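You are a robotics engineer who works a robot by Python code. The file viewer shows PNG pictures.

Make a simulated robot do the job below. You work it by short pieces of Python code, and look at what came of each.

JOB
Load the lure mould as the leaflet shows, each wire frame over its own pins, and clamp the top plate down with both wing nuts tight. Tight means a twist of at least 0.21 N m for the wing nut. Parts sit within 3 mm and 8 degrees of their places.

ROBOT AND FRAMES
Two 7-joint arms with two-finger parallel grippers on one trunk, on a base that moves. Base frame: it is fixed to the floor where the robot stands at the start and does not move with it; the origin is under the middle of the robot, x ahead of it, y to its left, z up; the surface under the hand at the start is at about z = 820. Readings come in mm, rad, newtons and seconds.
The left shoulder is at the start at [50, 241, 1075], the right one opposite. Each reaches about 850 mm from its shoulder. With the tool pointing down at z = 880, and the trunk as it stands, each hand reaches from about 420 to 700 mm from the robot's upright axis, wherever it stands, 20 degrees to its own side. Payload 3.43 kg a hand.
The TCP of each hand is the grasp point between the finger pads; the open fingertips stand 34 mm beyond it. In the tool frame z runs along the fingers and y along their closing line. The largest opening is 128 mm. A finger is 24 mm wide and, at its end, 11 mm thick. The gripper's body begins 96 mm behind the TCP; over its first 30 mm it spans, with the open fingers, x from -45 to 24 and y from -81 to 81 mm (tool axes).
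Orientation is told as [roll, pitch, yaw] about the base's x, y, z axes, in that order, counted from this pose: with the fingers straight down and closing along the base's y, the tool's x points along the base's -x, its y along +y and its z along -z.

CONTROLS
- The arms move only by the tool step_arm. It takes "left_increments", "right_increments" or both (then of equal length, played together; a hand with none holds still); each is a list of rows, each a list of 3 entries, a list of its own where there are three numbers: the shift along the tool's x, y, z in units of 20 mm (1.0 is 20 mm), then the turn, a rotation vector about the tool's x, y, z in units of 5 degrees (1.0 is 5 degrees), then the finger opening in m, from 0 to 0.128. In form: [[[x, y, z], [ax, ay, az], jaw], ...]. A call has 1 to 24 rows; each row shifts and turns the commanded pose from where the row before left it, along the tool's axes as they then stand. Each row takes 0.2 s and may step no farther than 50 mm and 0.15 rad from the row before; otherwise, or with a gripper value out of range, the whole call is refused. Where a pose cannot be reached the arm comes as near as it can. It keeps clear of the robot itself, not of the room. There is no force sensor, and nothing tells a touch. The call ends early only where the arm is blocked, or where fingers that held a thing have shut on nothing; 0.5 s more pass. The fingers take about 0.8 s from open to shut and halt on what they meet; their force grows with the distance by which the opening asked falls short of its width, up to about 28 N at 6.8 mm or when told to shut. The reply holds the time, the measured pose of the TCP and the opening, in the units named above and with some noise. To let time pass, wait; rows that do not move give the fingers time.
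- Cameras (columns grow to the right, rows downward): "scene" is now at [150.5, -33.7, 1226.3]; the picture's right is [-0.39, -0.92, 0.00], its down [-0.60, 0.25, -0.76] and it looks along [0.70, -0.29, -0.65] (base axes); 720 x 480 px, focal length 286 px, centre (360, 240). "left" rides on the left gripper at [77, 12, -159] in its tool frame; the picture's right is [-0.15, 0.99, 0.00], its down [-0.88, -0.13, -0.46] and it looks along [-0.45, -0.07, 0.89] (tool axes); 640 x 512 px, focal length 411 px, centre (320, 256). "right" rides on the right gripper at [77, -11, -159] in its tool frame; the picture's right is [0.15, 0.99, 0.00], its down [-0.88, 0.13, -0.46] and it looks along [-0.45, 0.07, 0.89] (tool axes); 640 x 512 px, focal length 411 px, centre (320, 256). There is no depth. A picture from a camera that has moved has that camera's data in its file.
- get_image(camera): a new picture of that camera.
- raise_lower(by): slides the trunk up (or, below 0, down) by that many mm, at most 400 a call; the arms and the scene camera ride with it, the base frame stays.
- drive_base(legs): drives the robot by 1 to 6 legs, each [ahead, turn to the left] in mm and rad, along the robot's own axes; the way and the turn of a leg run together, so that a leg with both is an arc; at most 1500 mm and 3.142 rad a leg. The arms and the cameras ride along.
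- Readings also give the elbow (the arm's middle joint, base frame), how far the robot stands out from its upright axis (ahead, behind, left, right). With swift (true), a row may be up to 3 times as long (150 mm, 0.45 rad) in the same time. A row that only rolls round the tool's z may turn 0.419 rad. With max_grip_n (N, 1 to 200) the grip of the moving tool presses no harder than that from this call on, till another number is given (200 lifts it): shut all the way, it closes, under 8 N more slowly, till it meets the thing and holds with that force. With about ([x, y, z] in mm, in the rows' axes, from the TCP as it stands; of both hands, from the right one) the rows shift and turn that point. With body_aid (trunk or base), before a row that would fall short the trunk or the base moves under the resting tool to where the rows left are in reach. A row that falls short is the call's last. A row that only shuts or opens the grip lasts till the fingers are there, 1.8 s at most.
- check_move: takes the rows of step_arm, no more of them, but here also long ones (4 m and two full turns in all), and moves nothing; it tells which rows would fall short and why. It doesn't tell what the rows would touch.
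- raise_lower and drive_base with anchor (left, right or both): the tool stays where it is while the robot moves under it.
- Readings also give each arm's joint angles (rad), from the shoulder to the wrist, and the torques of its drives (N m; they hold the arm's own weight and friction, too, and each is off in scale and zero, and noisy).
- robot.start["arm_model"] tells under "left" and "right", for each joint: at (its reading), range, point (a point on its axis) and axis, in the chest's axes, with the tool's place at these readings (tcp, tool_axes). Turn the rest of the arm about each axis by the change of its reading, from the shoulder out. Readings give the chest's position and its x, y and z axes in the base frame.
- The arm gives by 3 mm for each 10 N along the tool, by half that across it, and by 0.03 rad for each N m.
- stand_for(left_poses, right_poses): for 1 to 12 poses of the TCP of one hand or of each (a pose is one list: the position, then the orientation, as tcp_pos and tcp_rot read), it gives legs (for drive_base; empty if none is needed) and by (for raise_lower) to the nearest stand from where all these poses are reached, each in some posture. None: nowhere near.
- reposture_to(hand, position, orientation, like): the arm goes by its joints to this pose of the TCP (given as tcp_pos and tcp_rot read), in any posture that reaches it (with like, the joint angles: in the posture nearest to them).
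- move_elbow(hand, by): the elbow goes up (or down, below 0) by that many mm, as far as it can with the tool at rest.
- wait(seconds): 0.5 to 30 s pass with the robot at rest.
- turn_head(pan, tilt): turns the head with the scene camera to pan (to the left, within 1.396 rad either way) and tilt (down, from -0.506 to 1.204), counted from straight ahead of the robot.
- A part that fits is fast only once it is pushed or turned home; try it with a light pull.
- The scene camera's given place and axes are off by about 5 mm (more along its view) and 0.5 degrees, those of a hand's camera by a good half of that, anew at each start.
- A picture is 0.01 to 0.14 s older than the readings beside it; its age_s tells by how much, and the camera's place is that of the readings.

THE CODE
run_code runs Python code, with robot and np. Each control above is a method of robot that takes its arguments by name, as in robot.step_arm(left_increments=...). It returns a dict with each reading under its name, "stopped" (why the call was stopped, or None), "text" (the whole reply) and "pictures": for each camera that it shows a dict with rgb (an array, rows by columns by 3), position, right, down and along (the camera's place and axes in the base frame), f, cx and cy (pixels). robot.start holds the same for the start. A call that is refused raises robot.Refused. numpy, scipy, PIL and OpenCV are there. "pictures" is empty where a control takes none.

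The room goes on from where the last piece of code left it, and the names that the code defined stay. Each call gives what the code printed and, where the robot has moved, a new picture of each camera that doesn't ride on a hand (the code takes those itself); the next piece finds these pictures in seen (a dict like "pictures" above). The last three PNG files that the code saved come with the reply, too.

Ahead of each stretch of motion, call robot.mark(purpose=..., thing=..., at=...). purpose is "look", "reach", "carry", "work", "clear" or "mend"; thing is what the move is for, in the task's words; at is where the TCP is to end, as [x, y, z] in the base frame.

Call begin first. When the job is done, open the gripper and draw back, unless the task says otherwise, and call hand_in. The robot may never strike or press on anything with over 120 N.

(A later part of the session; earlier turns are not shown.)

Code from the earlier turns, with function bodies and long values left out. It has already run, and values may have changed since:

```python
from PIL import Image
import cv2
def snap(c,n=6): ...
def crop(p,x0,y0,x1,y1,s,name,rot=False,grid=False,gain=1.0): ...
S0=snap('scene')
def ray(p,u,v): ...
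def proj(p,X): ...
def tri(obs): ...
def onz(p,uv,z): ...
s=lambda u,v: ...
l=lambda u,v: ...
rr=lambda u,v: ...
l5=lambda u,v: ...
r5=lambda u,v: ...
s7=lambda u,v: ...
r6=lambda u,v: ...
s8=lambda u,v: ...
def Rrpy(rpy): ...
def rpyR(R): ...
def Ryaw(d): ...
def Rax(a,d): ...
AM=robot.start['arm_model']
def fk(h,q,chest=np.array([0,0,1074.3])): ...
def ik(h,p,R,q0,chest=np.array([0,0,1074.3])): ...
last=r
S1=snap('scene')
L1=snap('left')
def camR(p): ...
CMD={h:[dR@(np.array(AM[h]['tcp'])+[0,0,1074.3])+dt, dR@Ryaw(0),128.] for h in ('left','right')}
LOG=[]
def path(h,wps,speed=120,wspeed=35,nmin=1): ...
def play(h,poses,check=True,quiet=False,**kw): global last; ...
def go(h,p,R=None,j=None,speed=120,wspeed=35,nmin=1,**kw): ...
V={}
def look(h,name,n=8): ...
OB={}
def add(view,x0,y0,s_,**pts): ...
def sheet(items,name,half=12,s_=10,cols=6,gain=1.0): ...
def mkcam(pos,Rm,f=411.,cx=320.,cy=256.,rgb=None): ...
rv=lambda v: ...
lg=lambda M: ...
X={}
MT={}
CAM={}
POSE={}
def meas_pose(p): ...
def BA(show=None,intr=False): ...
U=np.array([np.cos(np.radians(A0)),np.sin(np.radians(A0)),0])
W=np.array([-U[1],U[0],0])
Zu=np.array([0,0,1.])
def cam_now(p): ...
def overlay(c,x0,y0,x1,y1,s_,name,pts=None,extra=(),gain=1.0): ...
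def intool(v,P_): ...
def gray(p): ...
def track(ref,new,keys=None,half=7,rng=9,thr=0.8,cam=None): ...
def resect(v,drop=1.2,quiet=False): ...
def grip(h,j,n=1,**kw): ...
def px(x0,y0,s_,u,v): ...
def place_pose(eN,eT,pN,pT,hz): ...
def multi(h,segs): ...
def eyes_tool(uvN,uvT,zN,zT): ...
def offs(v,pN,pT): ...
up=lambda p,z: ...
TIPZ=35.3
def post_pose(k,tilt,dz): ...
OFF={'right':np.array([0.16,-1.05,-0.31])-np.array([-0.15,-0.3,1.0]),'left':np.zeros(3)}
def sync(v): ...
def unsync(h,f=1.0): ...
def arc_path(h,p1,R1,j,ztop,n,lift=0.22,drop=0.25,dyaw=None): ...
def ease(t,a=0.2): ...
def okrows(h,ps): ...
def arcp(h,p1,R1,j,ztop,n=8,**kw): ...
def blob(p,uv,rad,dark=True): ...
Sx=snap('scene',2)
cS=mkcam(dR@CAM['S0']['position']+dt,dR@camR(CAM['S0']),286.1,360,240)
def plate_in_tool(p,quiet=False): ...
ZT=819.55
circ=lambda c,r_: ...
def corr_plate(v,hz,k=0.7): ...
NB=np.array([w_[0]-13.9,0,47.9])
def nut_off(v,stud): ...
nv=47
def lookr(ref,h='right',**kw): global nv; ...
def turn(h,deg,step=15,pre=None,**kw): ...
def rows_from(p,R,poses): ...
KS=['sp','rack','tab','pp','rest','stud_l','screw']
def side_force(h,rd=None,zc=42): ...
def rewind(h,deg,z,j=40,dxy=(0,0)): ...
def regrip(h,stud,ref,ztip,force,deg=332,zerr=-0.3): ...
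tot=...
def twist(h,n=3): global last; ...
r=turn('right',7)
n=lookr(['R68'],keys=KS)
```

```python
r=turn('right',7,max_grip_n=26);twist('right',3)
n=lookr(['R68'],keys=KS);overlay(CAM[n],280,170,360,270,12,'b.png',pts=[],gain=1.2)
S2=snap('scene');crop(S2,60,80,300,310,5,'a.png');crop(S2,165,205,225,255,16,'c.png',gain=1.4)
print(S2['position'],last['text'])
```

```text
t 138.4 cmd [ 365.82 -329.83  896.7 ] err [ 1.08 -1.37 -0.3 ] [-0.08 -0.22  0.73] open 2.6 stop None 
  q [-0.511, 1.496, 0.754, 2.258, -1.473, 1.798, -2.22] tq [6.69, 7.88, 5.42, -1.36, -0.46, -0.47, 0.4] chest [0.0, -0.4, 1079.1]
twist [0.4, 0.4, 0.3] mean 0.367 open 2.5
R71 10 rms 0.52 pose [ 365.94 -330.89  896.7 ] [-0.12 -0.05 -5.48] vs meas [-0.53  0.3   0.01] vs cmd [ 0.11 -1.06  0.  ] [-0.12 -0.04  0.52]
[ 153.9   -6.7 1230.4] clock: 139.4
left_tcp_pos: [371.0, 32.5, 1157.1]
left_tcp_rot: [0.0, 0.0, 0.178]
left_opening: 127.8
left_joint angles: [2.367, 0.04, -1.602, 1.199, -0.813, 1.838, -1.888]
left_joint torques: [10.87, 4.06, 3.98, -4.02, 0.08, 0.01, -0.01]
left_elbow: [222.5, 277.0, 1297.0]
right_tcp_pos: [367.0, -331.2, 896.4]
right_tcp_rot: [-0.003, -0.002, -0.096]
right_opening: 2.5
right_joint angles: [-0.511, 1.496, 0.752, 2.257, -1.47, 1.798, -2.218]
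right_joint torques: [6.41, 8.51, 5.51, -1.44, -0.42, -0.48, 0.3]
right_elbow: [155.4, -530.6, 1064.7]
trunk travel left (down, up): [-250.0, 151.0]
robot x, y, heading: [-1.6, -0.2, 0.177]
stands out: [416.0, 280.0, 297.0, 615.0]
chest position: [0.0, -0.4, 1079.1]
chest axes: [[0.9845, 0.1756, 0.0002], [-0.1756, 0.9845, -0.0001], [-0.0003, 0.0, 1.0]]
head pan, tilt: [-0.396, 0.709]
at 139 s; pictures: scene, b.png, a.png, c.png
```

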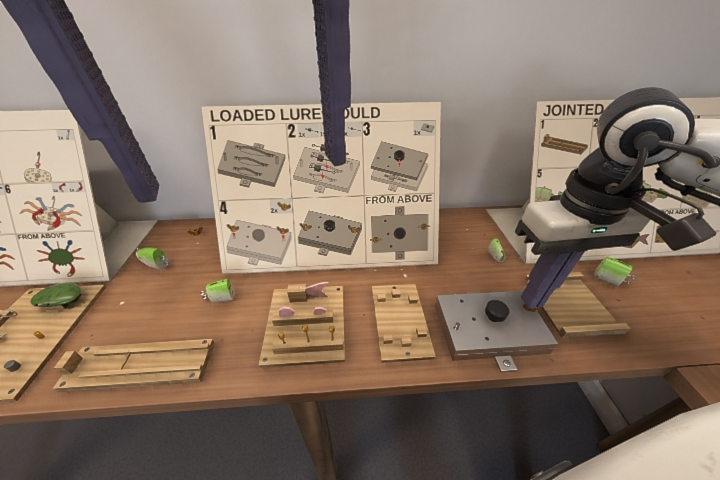

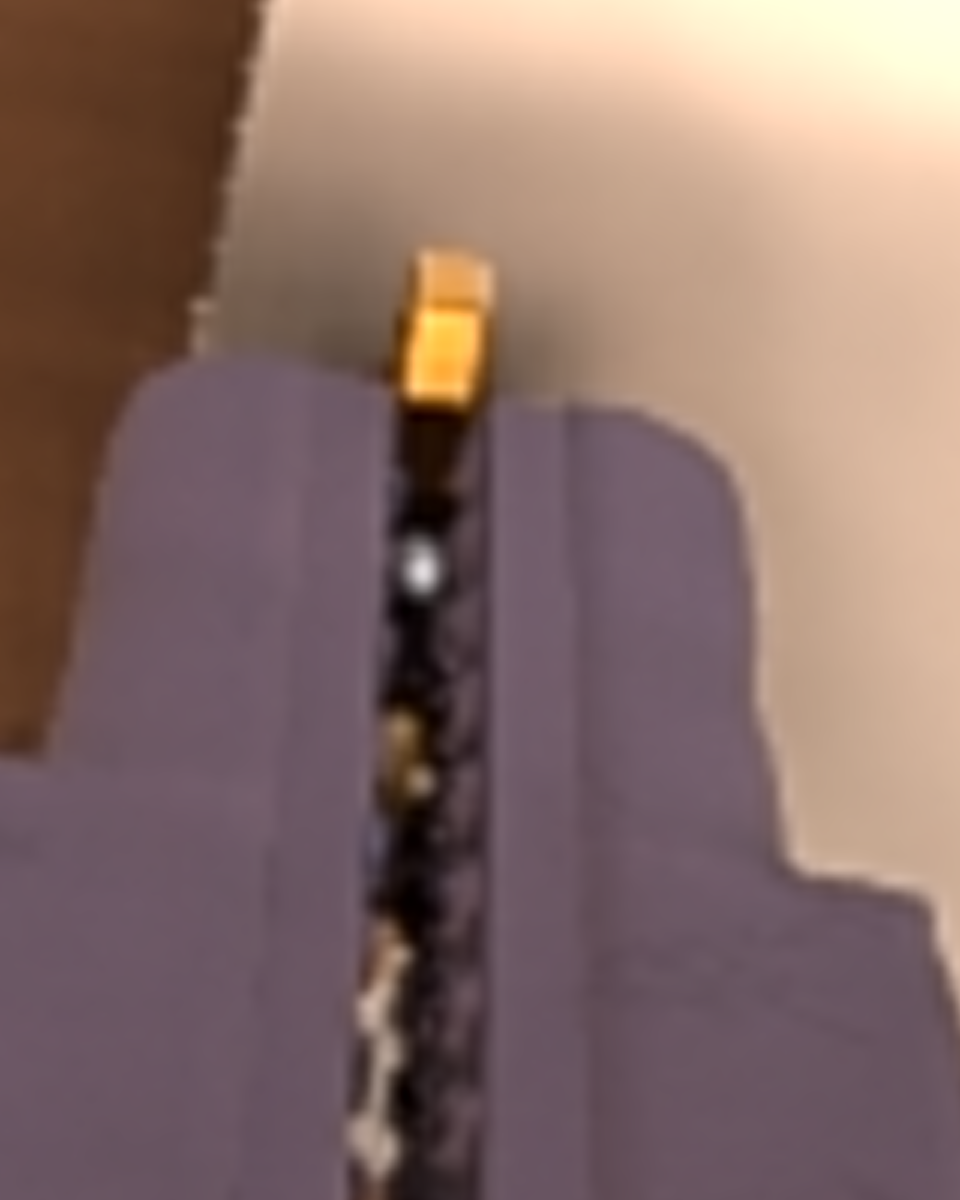

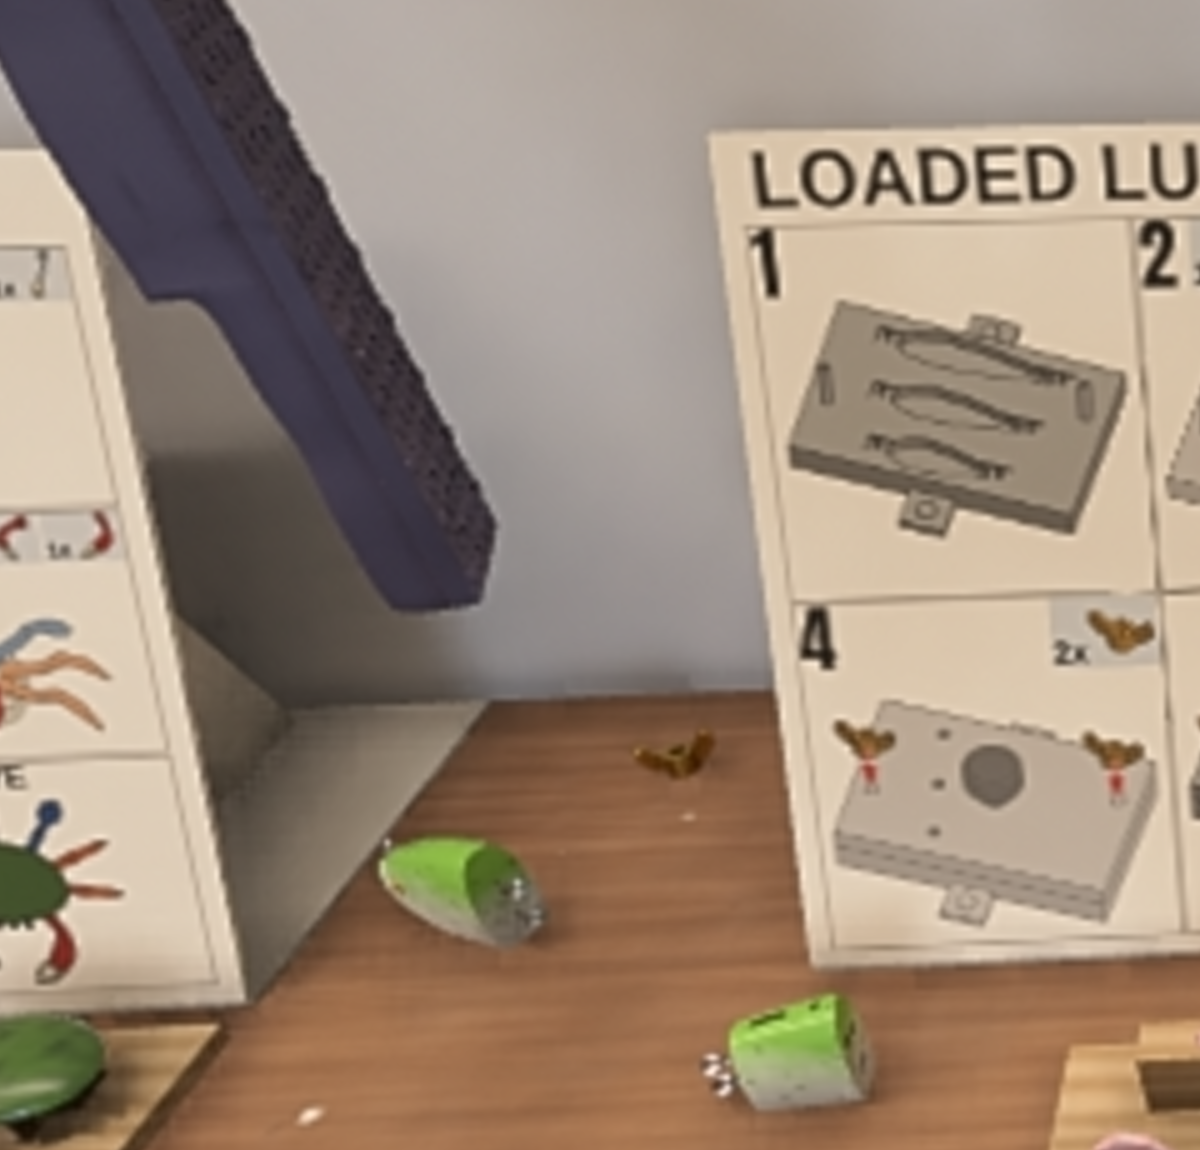

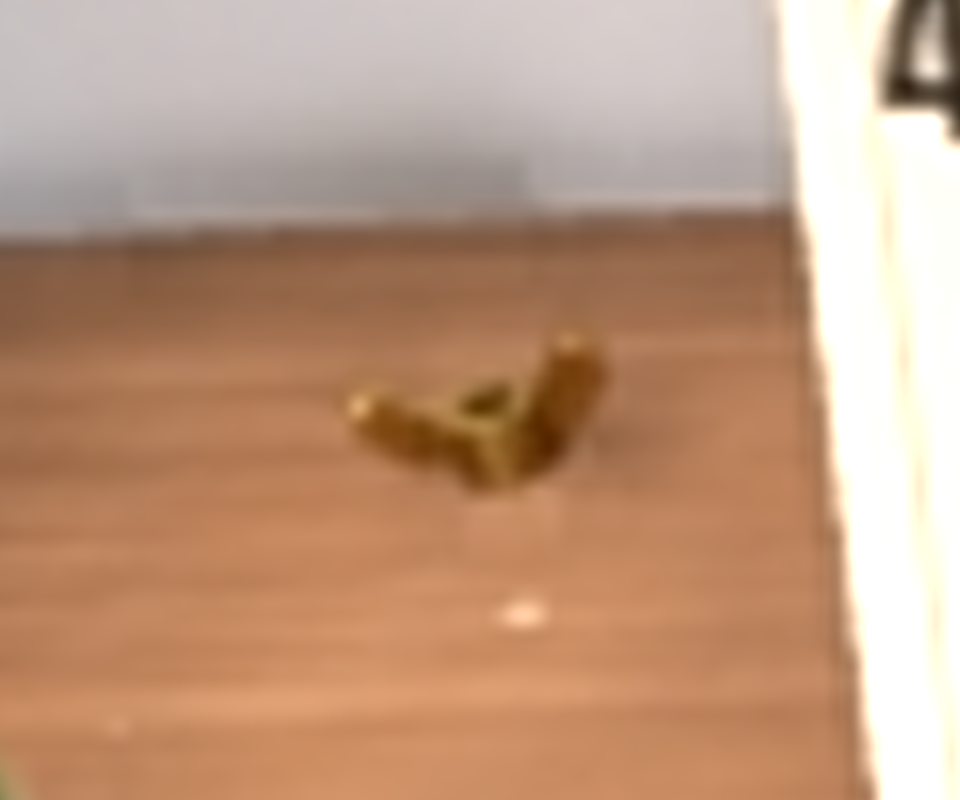

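```python
cS2=mkcam(cS['position']+(S2['position']-S1['position']),camR(S2)@camR(S1).T@camR(cS),286.1,360,240,S2['rgb'])
cL1=cam_now(L1);cL0=CAM['L0'];cS0=CAM['S0']
uvz=lambda q:np.array([q@U,q@W,q[2]])
p5=lambda u,v:px(60,80,5,u,v);p16=lambda u,v:px(165,205,16,u,v)
print('speck',uvz(onz(cS2,p16(522,613),ZT)),uvz(onz(cL1,px(0,0,2,891,688),ZT)),uvz(onz(cS0,px(40,220,8,700,379),ZT)))
print('leaflet bl',uvz(onz(cS2,p5(813,967),ZT+2)),uvz(onz(cL1,px(0,0,2,826,562),ZT+2)))
nl=onz(cS2,p16(487,402),ZT+10);wa=onz(cS2,p16(368,402),ZT+16.2);wb=onz(cS2,p16(573,343),ZT+16.2)
print('nut',nl,uvz(nl),uvz(wa),uvz(wb),np.linalg.norm(wa-wb),np.degrees(np.arctan2(*(wb-wa)[1::-1])))
wa=onz(cS0,px(40,220,8,597,276),ZT+16.2);wb=onz(cS0,px(40,220,8,722,230),ZT+16.2);print(np.linalg.norm(wa-wb),np.degrees(np.arctan2(*(wb-wa)[1::-1])))
def onplane(c,uv,n_,d_):
    o,d=ray(c,*uv);return o+d*(d_-o@n_)/(d@n_)
vl=onz(cL1,px(0,0,2,826,562),ZT+2)@W
print('leaflet tl',uvz(onplane(cS2,p5(709,133),W,vl)))
br=onz(cS2,(438,265),ZT+2);print('br',uvz(br),'tr',uvz(onplane(cS2,(441.5,102),W,br@W)))
print('table back',[uvz(onz(cS2,p5(*q),ZT)) for q in((495,702),(770,690))],uvz(onz(cS2,(465,208),ZT)))
cb=onz(cS2,p5(250,1003),ZT);print('crab',uvz(cb),uvz(onz(cS2,p5(490,703),ZT+1)),uvz(onplane(cS2,p5(75,150),W,cb@W)))
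print('fish head',uvz(onz(cS2,p5(460,890),ZT+18)),'seg',uvz(onz(cS2,p5(795,1055),ZT+18)))
print('skirting',[uvz(onz(CAM['R21'],px(0,0,2,*q),0)) for q in((0,598),(338,638))])
crop(S0,560,0,720,300,4,'a.png',gain=1.3)
sk=onz(CAM['R21'],px(0,0,2,338,638),0)@W
overlay(cS0,560,0,720,300,4,'b.png',pts=[],extra=[u_*U+(sk-12)*W+z_*Zu for u_ in(740,800,860) for z_ in(820,900,1000,1100)],gain=1.3)
```

```text
speck [646.01 341.76 819.55] [647.57 340.56 819.55] [646.42 342.83 819.55]
leaflet bl [548.95 259.39 821.55] [548.01 259.37 821.55]
nut [728.32 243.1  829.55] [680.71 355.23 829.55] [673.7  366.51 835.75] [685.38 342.85 835.75] 26.383210333992935 -72.83652533283639
26.81464410407216 -73.84032437902431
leaflet tl [ 702.85  259.37 1082.78]
br [ 542.33 -162.3   821.55] tr [ 687.46 -162.3  1085.81]
table back [array([738.53, 465.05, 819.55]), array([739.09, 335.74, 819.55])] [ 738.06 -286.78  819.55]
crab [546.94 468.8  819.55] [736.44 465.99 820.55] [ 698.86  468.8  1082.95]
fish head [585.26 401.31 837.55] seg [491.18 243.84 837.55]
skirting [array([-462.71, -924.13,    0.  ]), array([  39.49, -917.97,    0.  ])]
at 139 s; pictures: a.png, b.png
```

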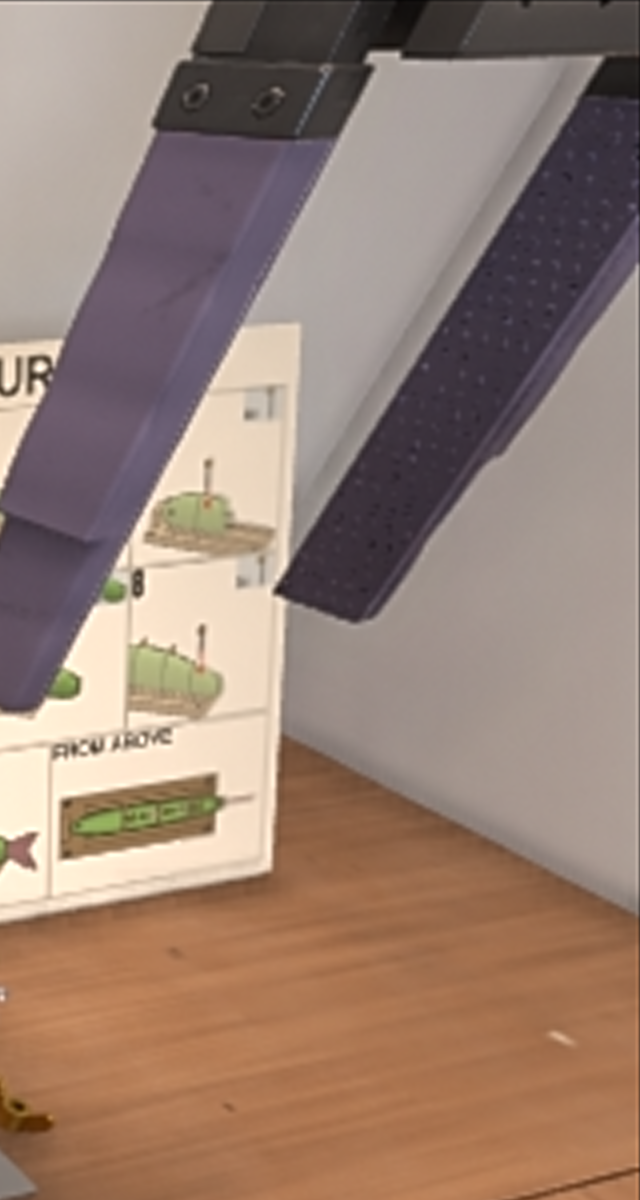

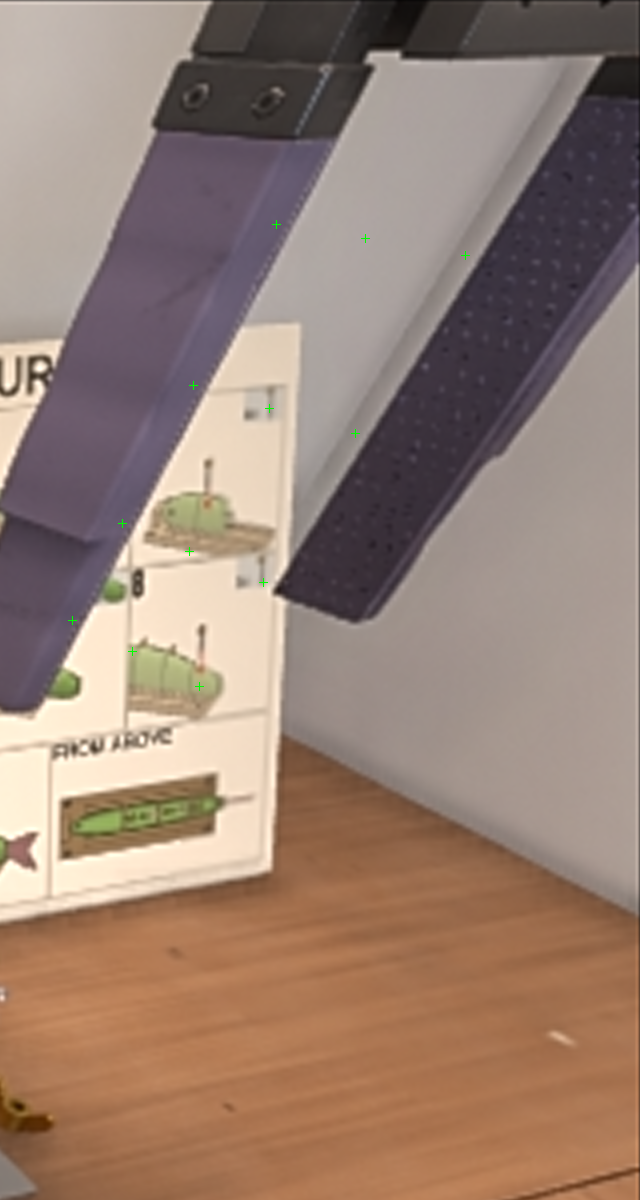

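```python
def boxedges(b):
    (x0,x1),(y0,y1),(z0,z1)=b;P_=np.array([[x,y,z] for x in(x0,x1) for y in(y0,y1) for z in(z0,z1)],float)
    return [(P_[i],P_[j]) for i in range(8) for j in range(i) if bin(i^j).count('1')==1]
def draw_model(c,pose,boxes,x0,y0,x1,y1,s_,name):
    b=crop(c,x0,y0,x1,y1,s_,name,gain=1.3).copy();p,R=pose
    for bx,col in zip(boxes,[(0,255,0),(255,0,0),(0,255,255),(255,255,0),(255,0,255)]):
        for a_,b_ in boxedges(bx):
            q=[tuple(((proj(c,p+R@t)-[x0,y0])*s_).astype(int).tolist()) for t in(a_,b_)];cv2.line(b,q[0],q[1],col,1)
    Image.fromarray(b).save(name)
BOX=[((-24,24),(-60,60),(-135,-96)),((75,115),(-35,12),(-200,-155)),((-42,42),(-42,42),(-280,-195))]
draw_model(cS2,POSE['R71'],BOX,490,70,720,330,5,'a.png')
cS['rgb']=Sx['rgb'];draw_model(cS,POSE['R35'],BOX,540,50,720,300,5,'b.png')
draw_model(cS0,POSE['R0'],BOX,520,0,720,200,5,'c.png')
```

```text
at 139 s; pictures: a.png, b.png, c.png
```

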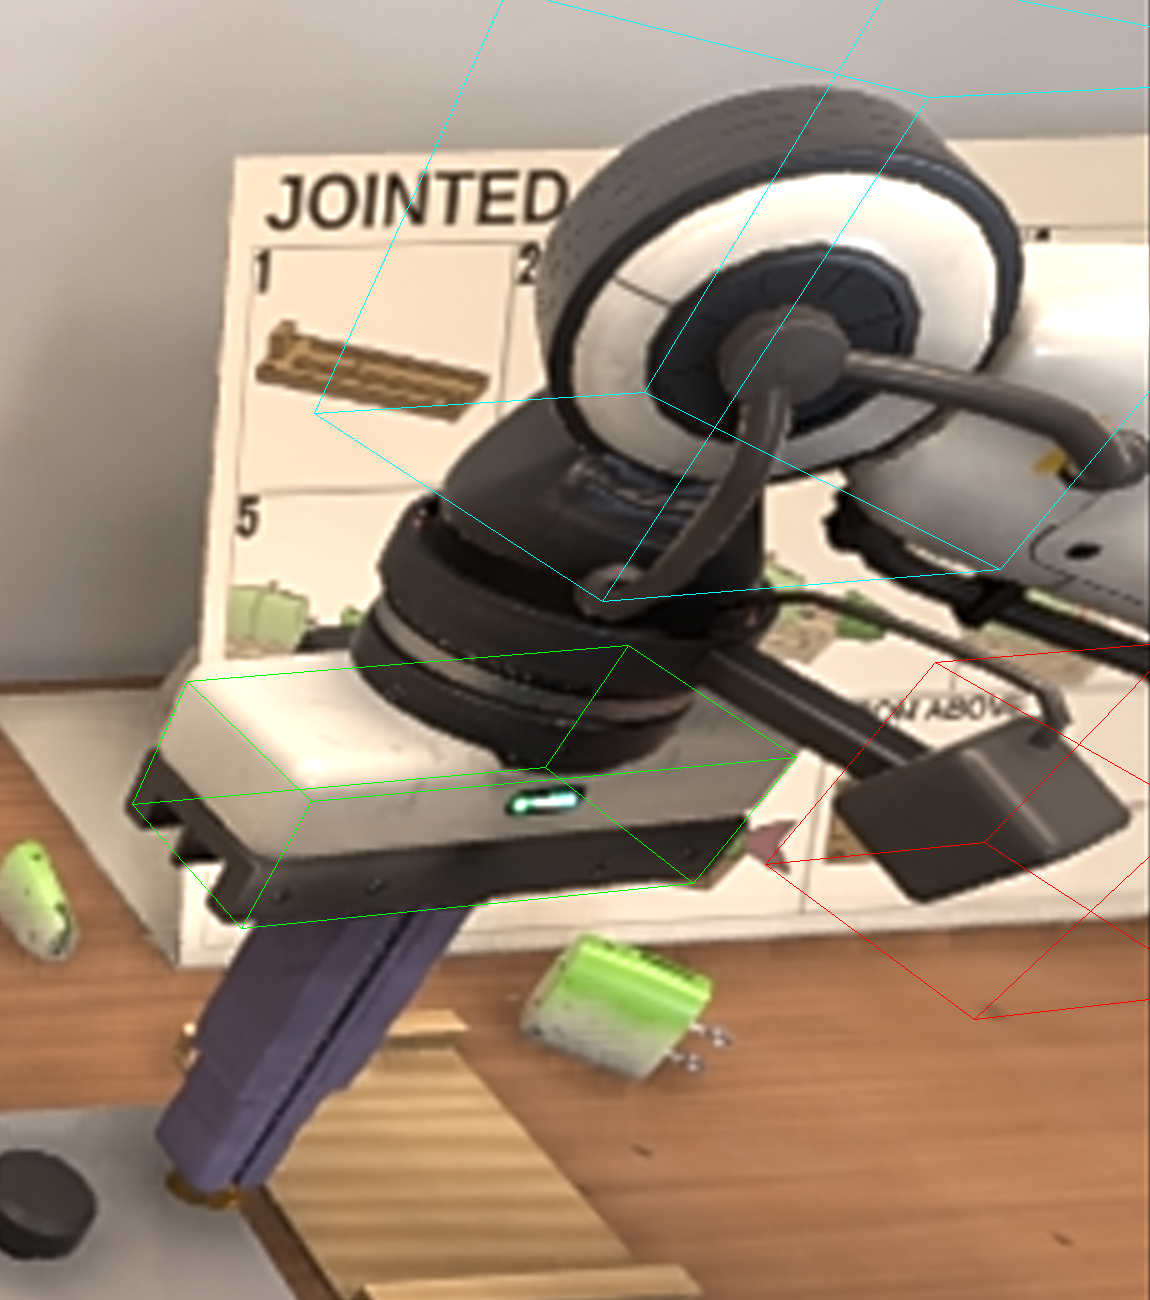

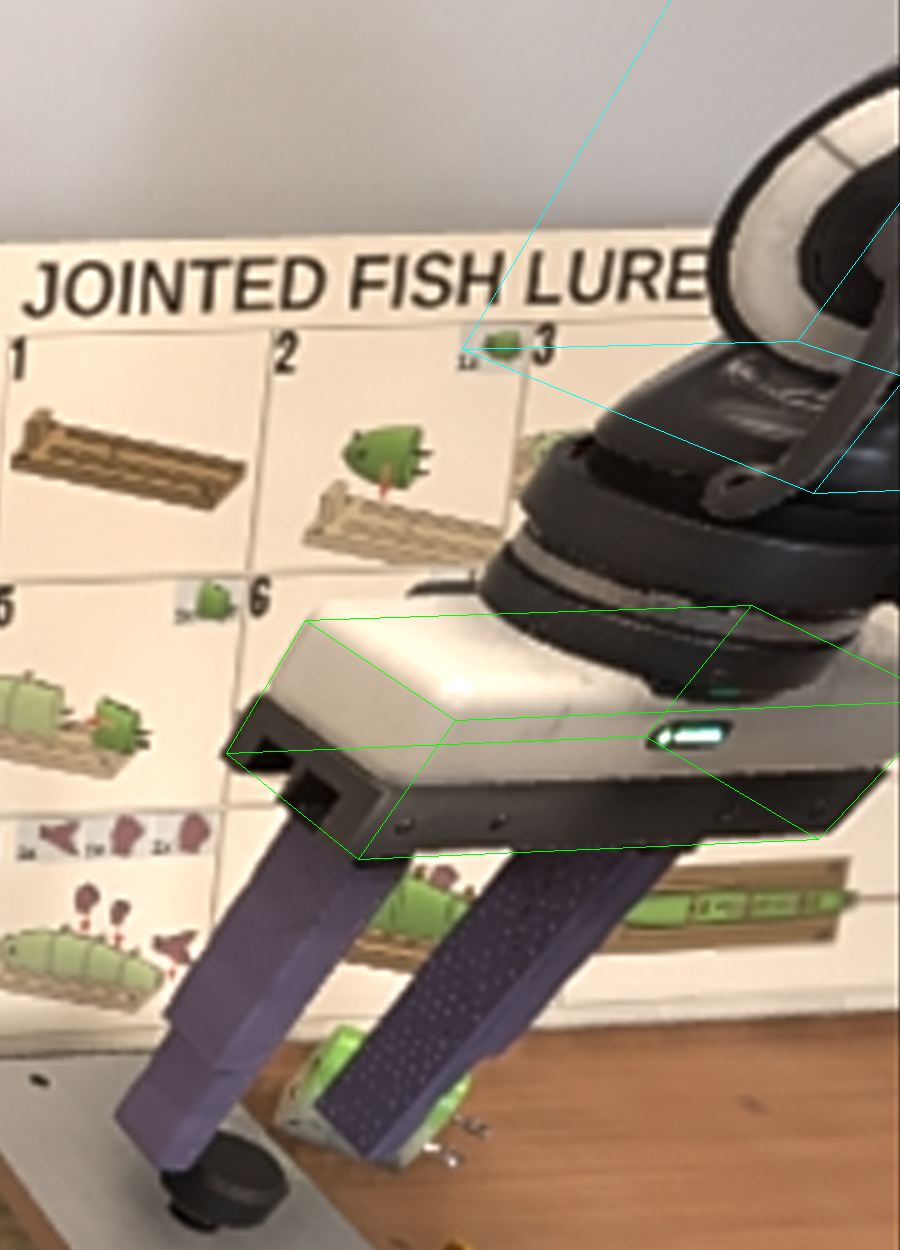

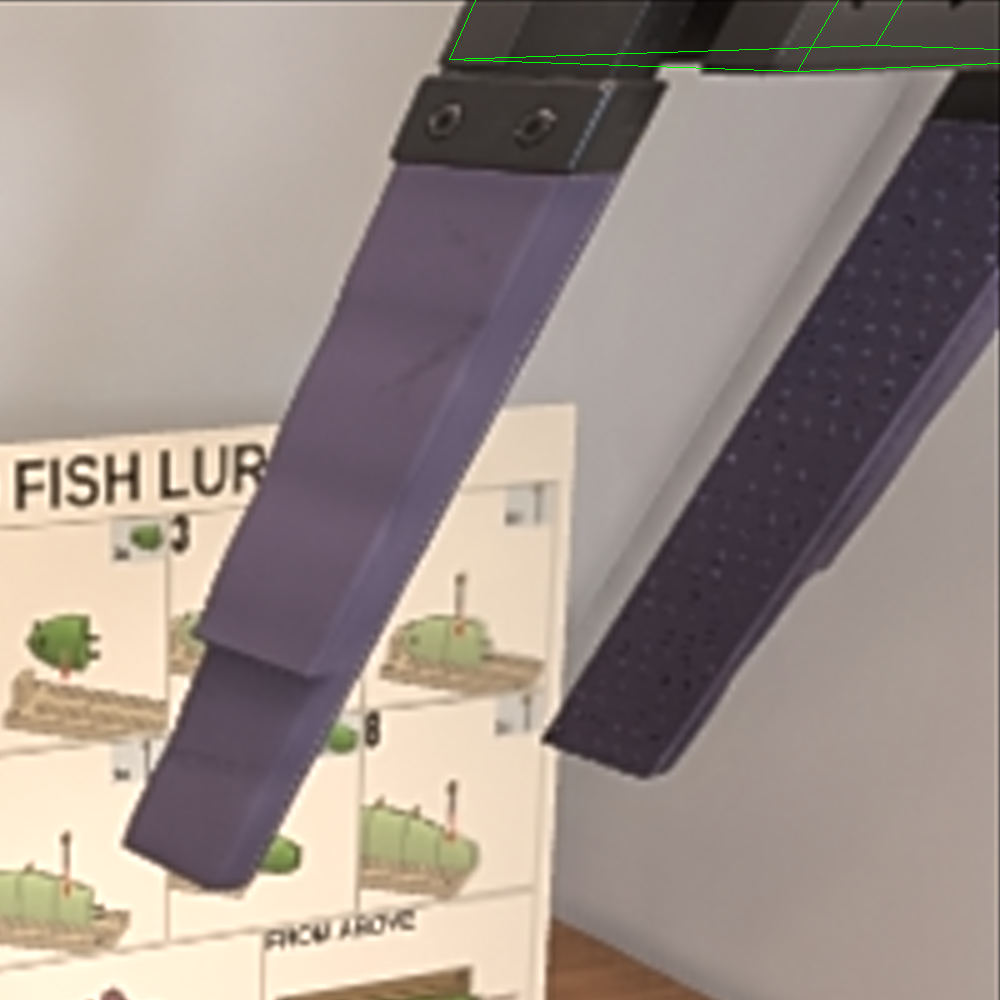

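```python
print(OFF, NB, KS)
S=snap('scene')
crop(S,0,0,720,480,2,'s.png')
```

```text
{'right': array([0., 0., 0.]), 'left': array([0., 0., 0.])} [ 0.41  0.   47.9 ] ['sp', 'rack', 'tab', 'pp', 'rest', 'stud_l', 'screw']
at 139 s; pictures: s.png
```

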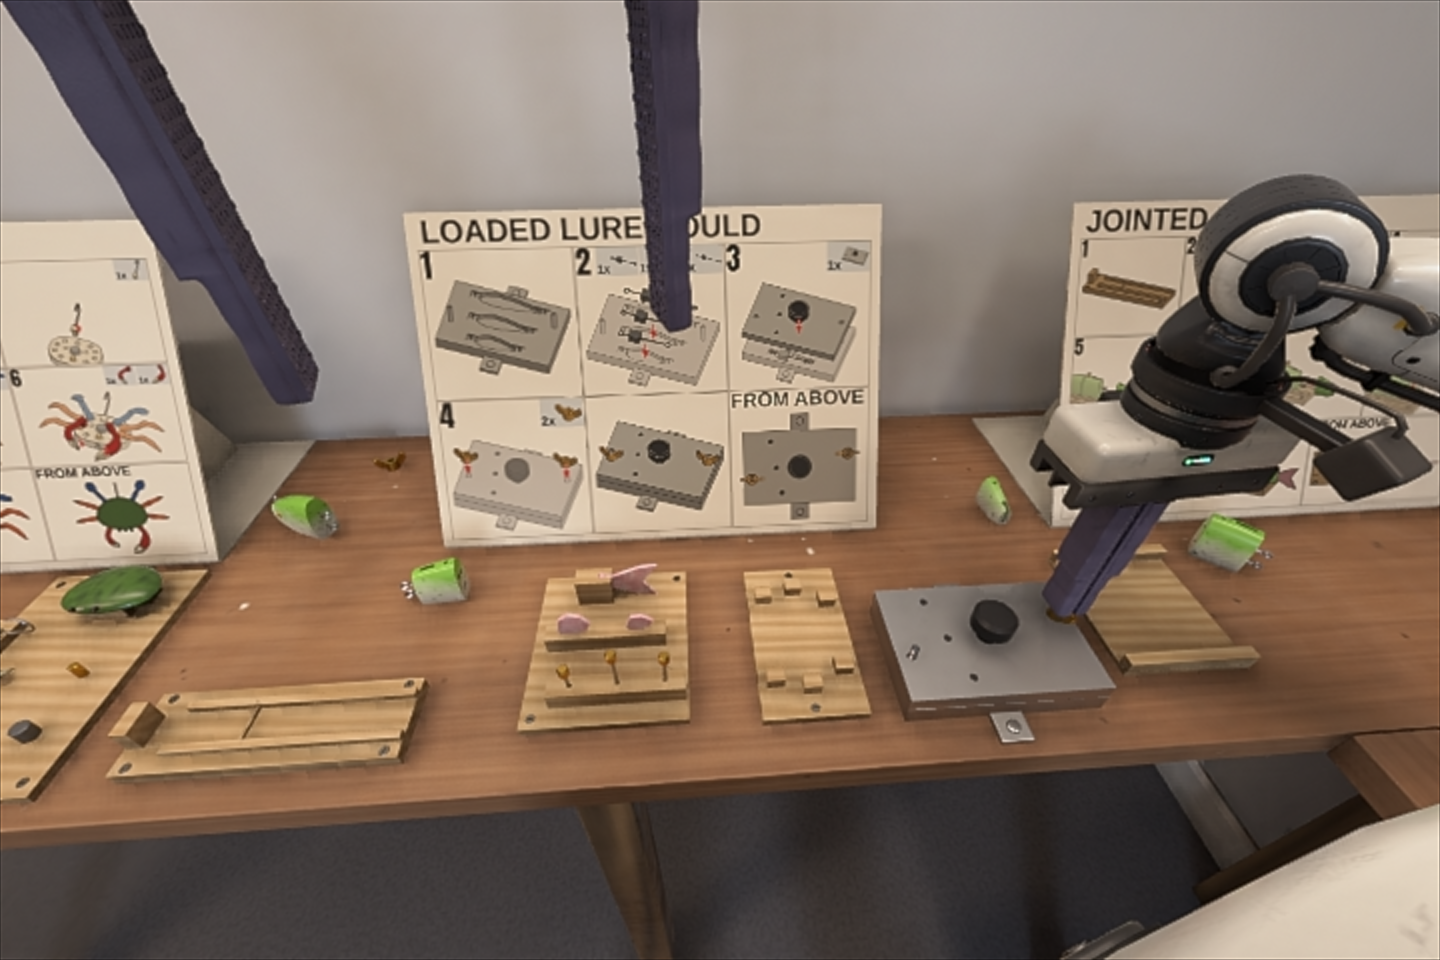

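```python
S3=S
look('left','L0')
robot.mark(purpose='look',thing='room at the right for the base turn',at=[float(v) for v in CMD['right'][0]])
last=robot.turn_head(pan=-1.39,tilt=0.55)
SR=snap('scene')
crop(SR,0,0,720,480,2,'s.png')
crop(V['L0'],0,0,640,512,2,'a.png')
print({k:SR[k] for k in ['position','right','down','along']})
print(robot.start['stands out'],AM['left']['range'])
```

```text
{'position': array([ 101.3,  -74.5, 1244.6]), 'right': array([-0.94, -0.35, -0.  ]), 'down': array([-0.18,  0.49, -0.85]), 'along': array([ 0.3 , -0.8 , -0.52])}
[416.0, 280.0, 296.0, 579.0] [[-1.15192, 2.96706], [-0.40143, 2.56563], [-2.56563, 2.56563], [0.03491, 2.51327], [-2.86234, 2.86234], [-2.00713, 2.00713], [-3.00197, 3.00197]]
at 141 s; pictures: scene, s.png, a.png
```

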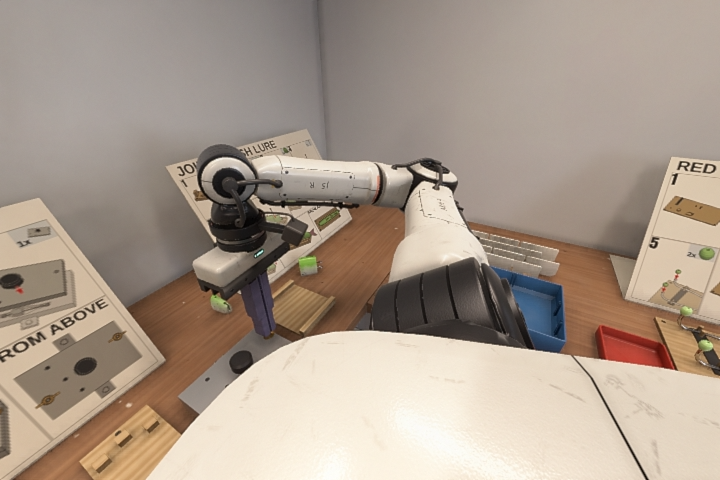

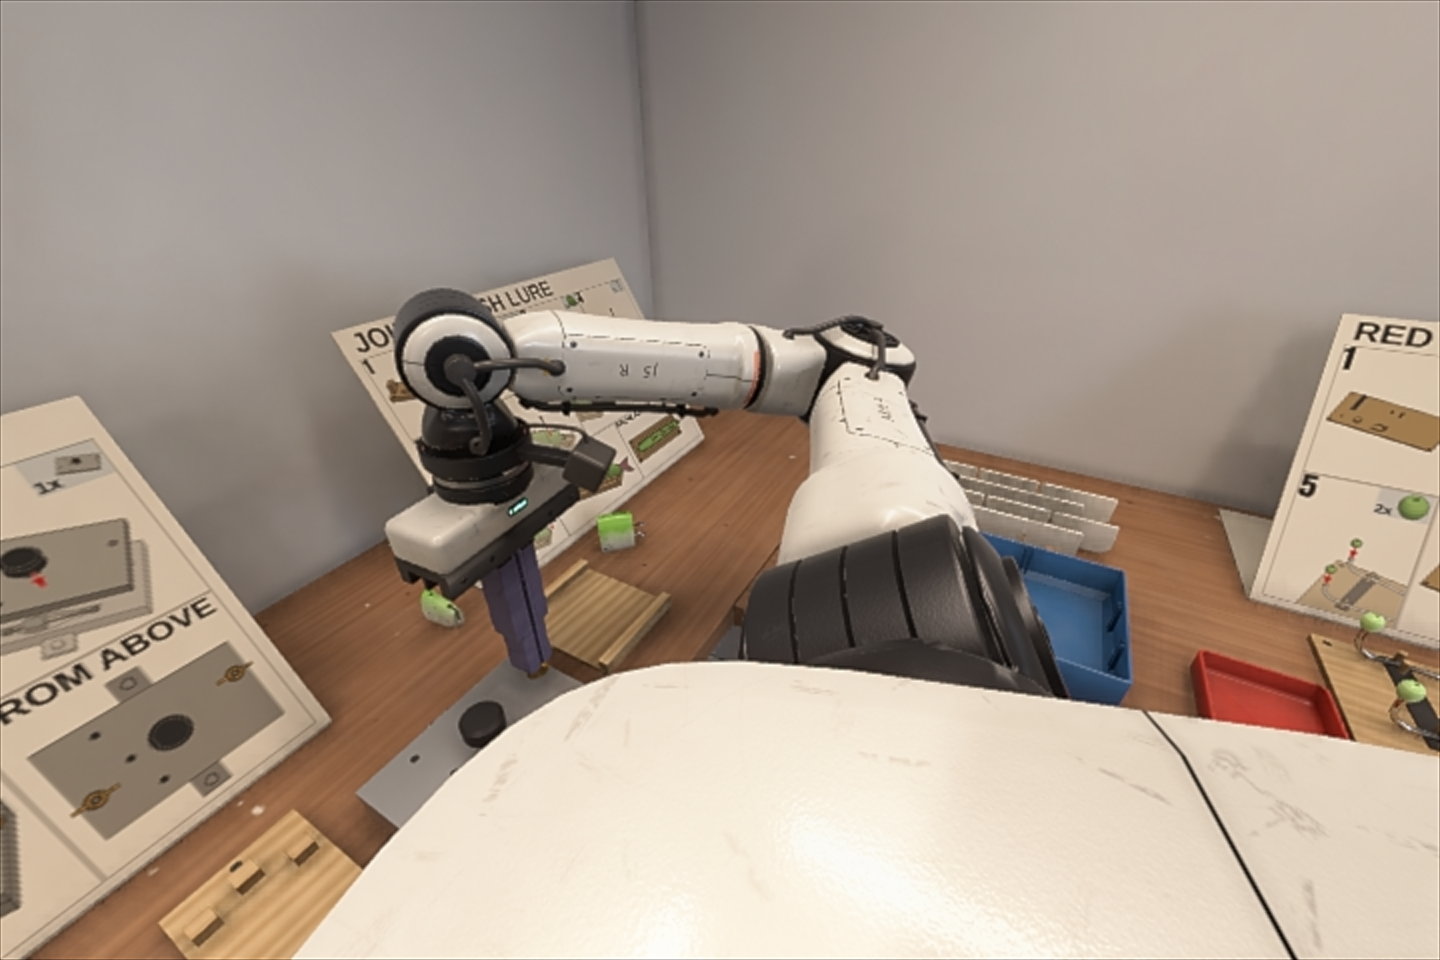

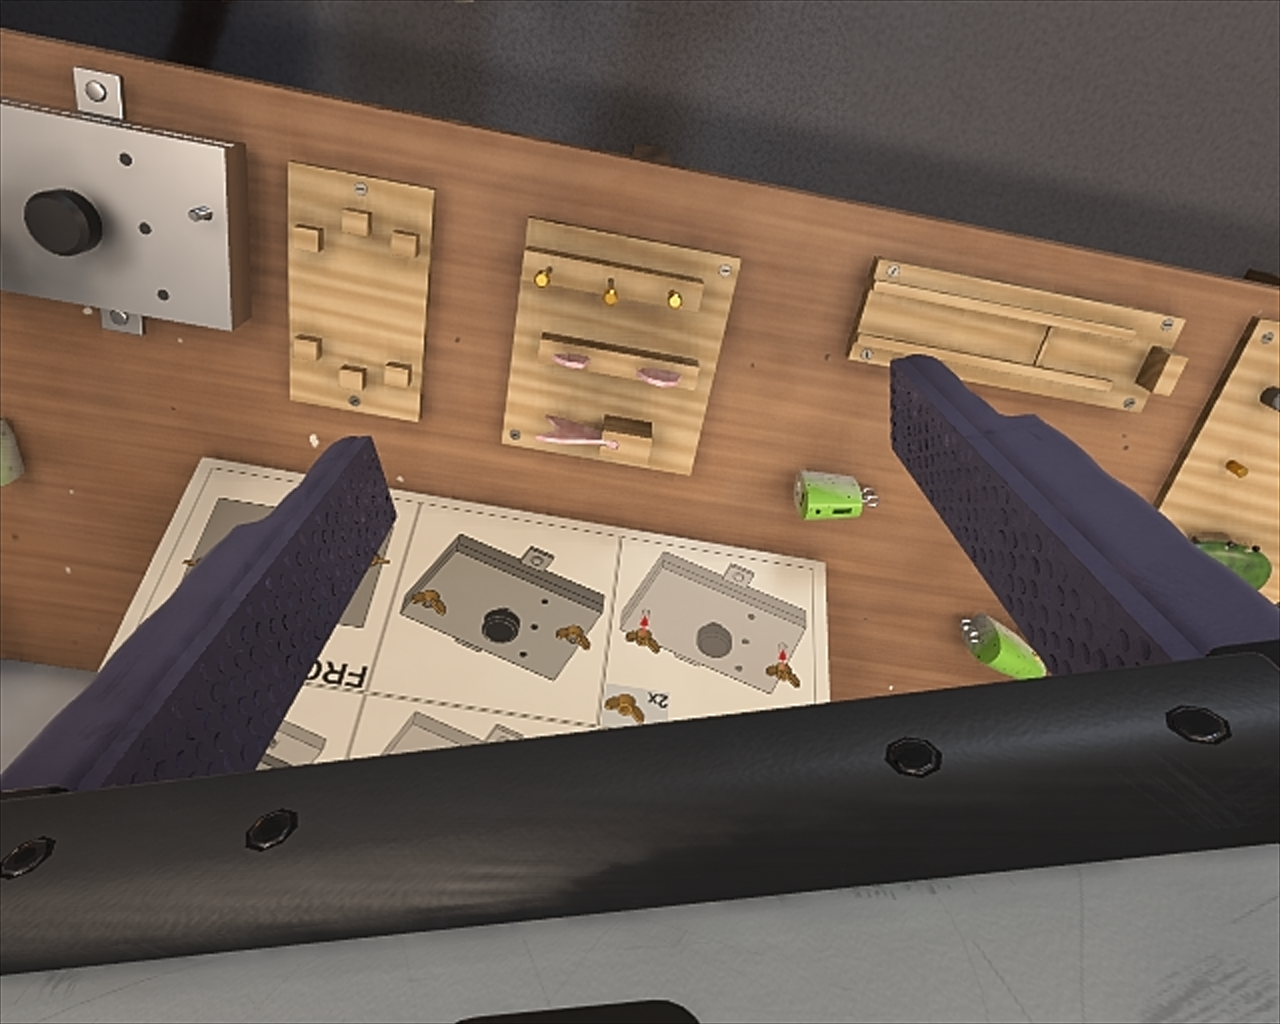

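```python
a=onz(SR,(1250/2,598/2),820);b=onz(SR,(1342/2,314/2),1083);c=onz(SR,(1438/2,648/2),820)
for q in (a,b,c): print(q,uvz(q),np.linalg.norm(q[:2]),np.degrees(np.arctan2(q[1],q[0])))
for uv in [(1372,622),(1410,690),(1125,570),(1195,655)]:
    q=onz(SR,np.array(uv)/2,860);print(q,np.linalg.norm(q[:2]))
print([v for v in V if V[v].get('hand')=='left'], [k for k in V if not k.startswith('R')])
print(MT)
print(list(X))
```

```text
[-265.96 -694.66  820.  ] [-152.75 -727.98  820.  ] 743.8294567374733 -110.95013510795881
[-286.26 -845.73 1083.  ] [-148.9  -880.36 1083.  ] 892.863942794525 -108.69996769763665
[-408.12 -674.87  820.  ] [-296.25 -730.93  820.  ] 788.678446455436 -121.16277455918774
[-323.59 -637.38  860.  ] 714.8174605056939
[-310.82 -553.23  860.  ] 634.5612615258359
[-127.66 -640.96  860.  ] 653.5509965450696
[-160.28 -534.97  860.  ] 558.46696288048
['L0', 'L1'] ['L0', 'L1', 'S0']
{'right': (array([  81.18,   -8.5 , -162.38]), array([[ 0.15, -0.88, -0.45],
       [ 0.99,  0.14,  0.07],
       [ 0.  , -0.45,  0.89]])), 'left': (array([  77.91,   13.58, -159.  ]), array([[-0.15, -0.88, -0.45],
       [ 0.99, -0.13, -0.07],
       [-0.  , -0.46,  0.89]]))}
['screw_near', 'screw_far', 'rack_nl', 'L_eye_near', 'L_eye_far', 'L_wt_top', 'M_eye_near', 'M_eye_far', 'M_wt_top', 'S_eye_near', 'S_eye_far', 'S_wt_top', 'pinS_r', 'pinS_l', 'pinM_r', 'pinM_l', 'pinL_r', 'mould_nr', 'mould_nl', 'mould_fr', 'stud_l_base', 'stud_l_top', 'stud_r_base', 'stud_r_top', 'mould_fl', 'tab_near', 'tab_far', 'tp_hole_near', 'tp_hole_far', 'tp_g1', 'tp_g2', 'tp_g3', 'tp_nl', 'tp_nr', 'tp_fl', 'tp_fr', 'knob_top', 'nutR_top', 'sp1', 'sp2', 'sp3', 'sp4', 'rack_nr', 'sp5', 'pinL_l', 'rack_fr', 'sp6', 'sp7', 'sp8', 'sp9', 'sp10', 'sp11', 'nutR_wn', 'nutR_wf', 'sp12', 'sp13', 'pp_hole_near',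 'pp_hole_far', 'pp_g1', 'pp_g2', 'pp_g3', 'pp_nl', 'pp_nr', 'pp_fl', 'pp_fr', 'rest1', 'rest2', 'sp14']
at 141 s; pictures: none, as the robot has not moved
```

```python
V['L2']=V.pop('L0')
OB_L0={k:OB.pop(k) for k in list(OB) if k[0]=='L0'}
c=CMD['right'];tgt=np.array([362.,-345,1050])
robot.mark(purpose='clear',thing='wing nut',at=tgt.tolist())
grip('right',40)
ps=path('right',[(up(c[0],930),c[1],40),(tgt,c[1],40)],speed=130)
play('right',ps)
n='R%d'%nv;nv+=1;look('right',n)
crop(V[n],0,0,640,512,2,'a.png');print(n)
```

```text
t 142.0 cmd [ 365.82 -329.83  896.7 ] err [ 0.88 -1.67  0.5 ] [-0.11  0.07 -0.07] open 40.7 stop None 
  q [-0.511, 1.499, 0.752, 2.253, -1.468, 1.796, -2.206] tq [5.99, 8.39, 5.12, -0.5, 0.05, -0.05, 0.04] chest [0.2, -0.4, 1079.1]
t 143.7 cmd [ 362. -345. 1050.] err [1.  0.6 0.6] [-0.11  0.07 -0.07] open 40.7 stop None 
  q [-0.042, 1.765, 0.651, 2.016, -1.096, 2.011, -2.238] tq [5.85, 9.92, 4.87, -2.3, 0.07, -0.13, -0.05] chest [0.1, -0.4, 1079.7]
R72
at 144 s; pictures: scene, a.png
```

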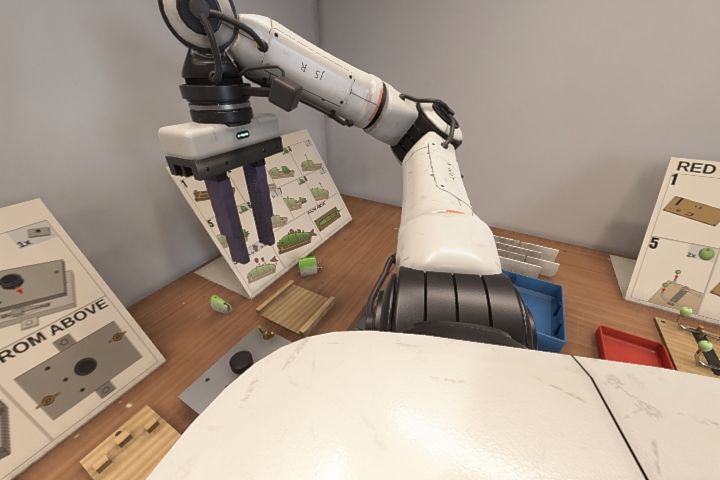

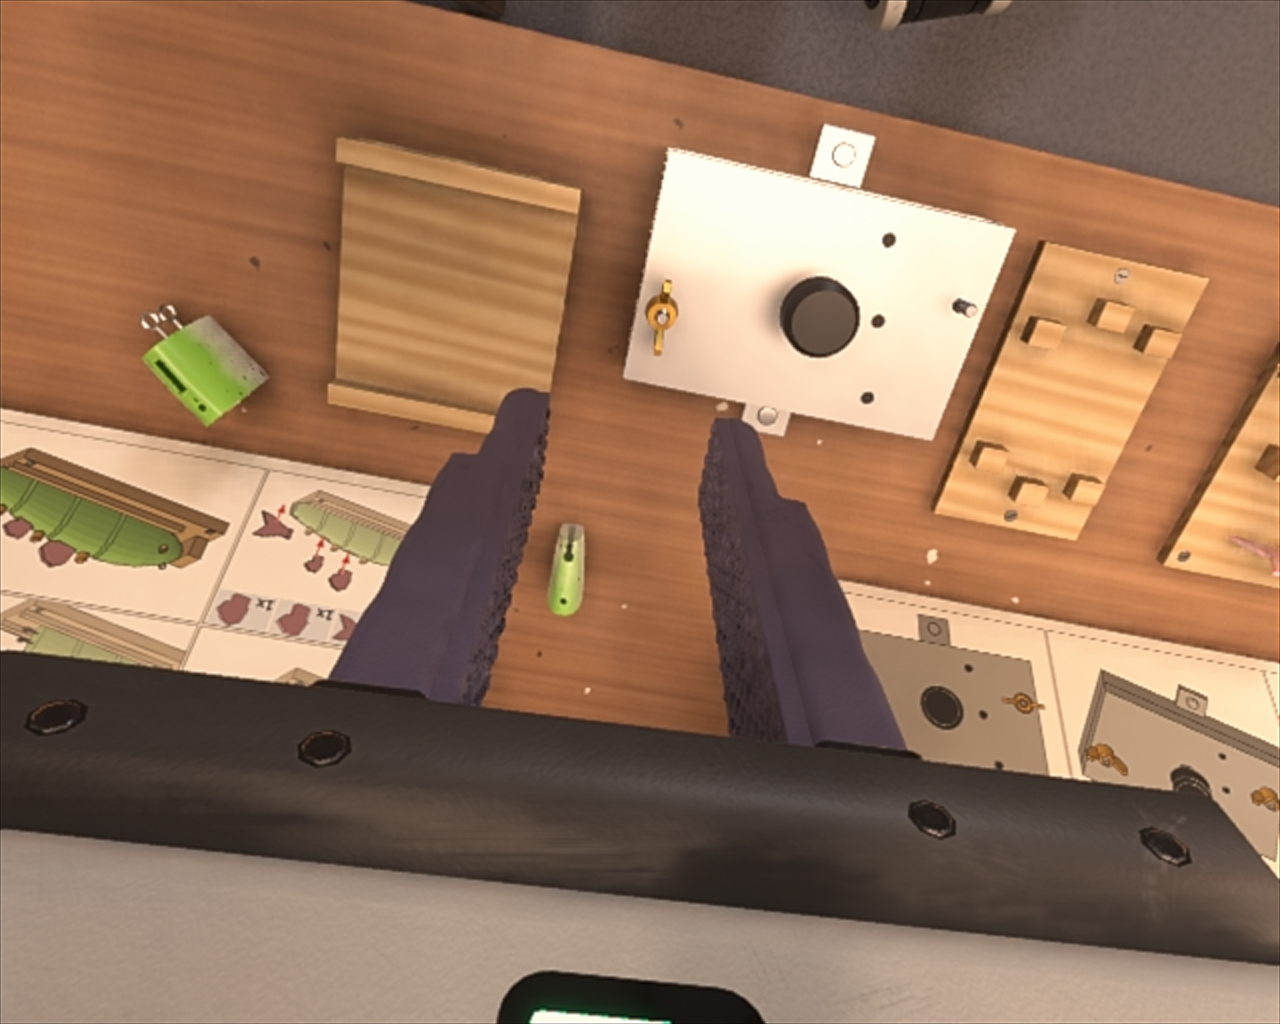

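```python
NUT2=np.array([728.3,243.1,819.5])
def longrows(h,wps):
    return rows_from(CMD[h][0],CMD[h][1],wps)
def sim(hd,yawp=-48,verbose=True):
    d=hd-10.14;T=Rax(Zu,-d)
    f=lambda p,y:(T@np.array(p,float),Ryaw(y-d),30)
    y0=10.14+d;p0=Rax(Zu,d)@CMD['left'][0]
    pre=NUT2-60*U+[0,0,190]
    wp=[]
    for t in np.linspace(0,1,7)[1:]: wp.append(f(p0+(pre-p0)*t,y0+(360+yawp-y0)*t))
    wp.append(f(NUT2+[0,0,48],yawp))
    r=robot.check_move(left_increments=longrows('left',wp))
    print(hd,r['text'])
    return r
for hd in (-20,-25,-30,-35): r=sim(hd)
print(r.keys())
for hd in (-20,-25,-30,-35):
    T=Rax(Zu,-hd)
    print(hd)
    q=np.array([1.5,0.3,-1.2,0.8,-0.3,1.2,2.4])
    q,e,el=ik('left',T@(NUT2+[0,0,48]),Ryaw(-48-hd),q,np.array([0,0,1079.]));print(q,e,el)
    q=np.array([1.2,0.8,-1.2,1.6,-0.8,1.2,2.4])
    q,e,el=ik('left',T@(up(X['stud_l_top'],897)),Ryaw(-100-hd),q,np.array([0,0,1079.]));print(q,e,el)
```

```text
-20 every row is in reach
-25 every row is in reach
-30 every row is in reach
-35 every row is in reach
dict_keys(['stopped', 'text', 'every row is in reach', 'pictures'])
-20
[ 1.73  0.63 -2.02  0.51 -1.2   1.52  2.49] 0.004378641160509836 [ 308.32  410.26 1112.41]
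[ 2.22 -0.12 -2.14  1.51 -0.79  1.1   2.98] 0.02413871188750795 [ 300.05  188.54 1255.57]
-25
[ 1.78  0.86 -1.97  0.74 -1.3   1.51  2.59] 0.010083243555749223 [ 264.03  463.13 1115.8 ]
[ 2.3  -0.07 -2.24  1.61 -0.71  1.02  2.98] 0.024741376634370486 [ 287.61  205.42 1275.8 ]
-30
[ 1.77  1.05 -1.85  0.89 -1.43  1.55  2.65] 0.012423793333982289 [ 217.7   501.03 1106.84]
[ 2.38 -0.02 -2.34  1.7  -0.65  0.96  2.98] 0.02495599287319272 [ 274.33  221.52 1292.9 ]
-35
[ 1.7   1.23 -1.67  1.   -1.54  1.61  2.68] 0.012680785408075424 [ 170.44  527.07 1092.21]
[ 2.45  0.03 -2.43  1.79 -0.59  0.9   2.98] 0.02490579430161364 [ 260.19  236.93 1307.61]
at 144 s; pictures: scene
```

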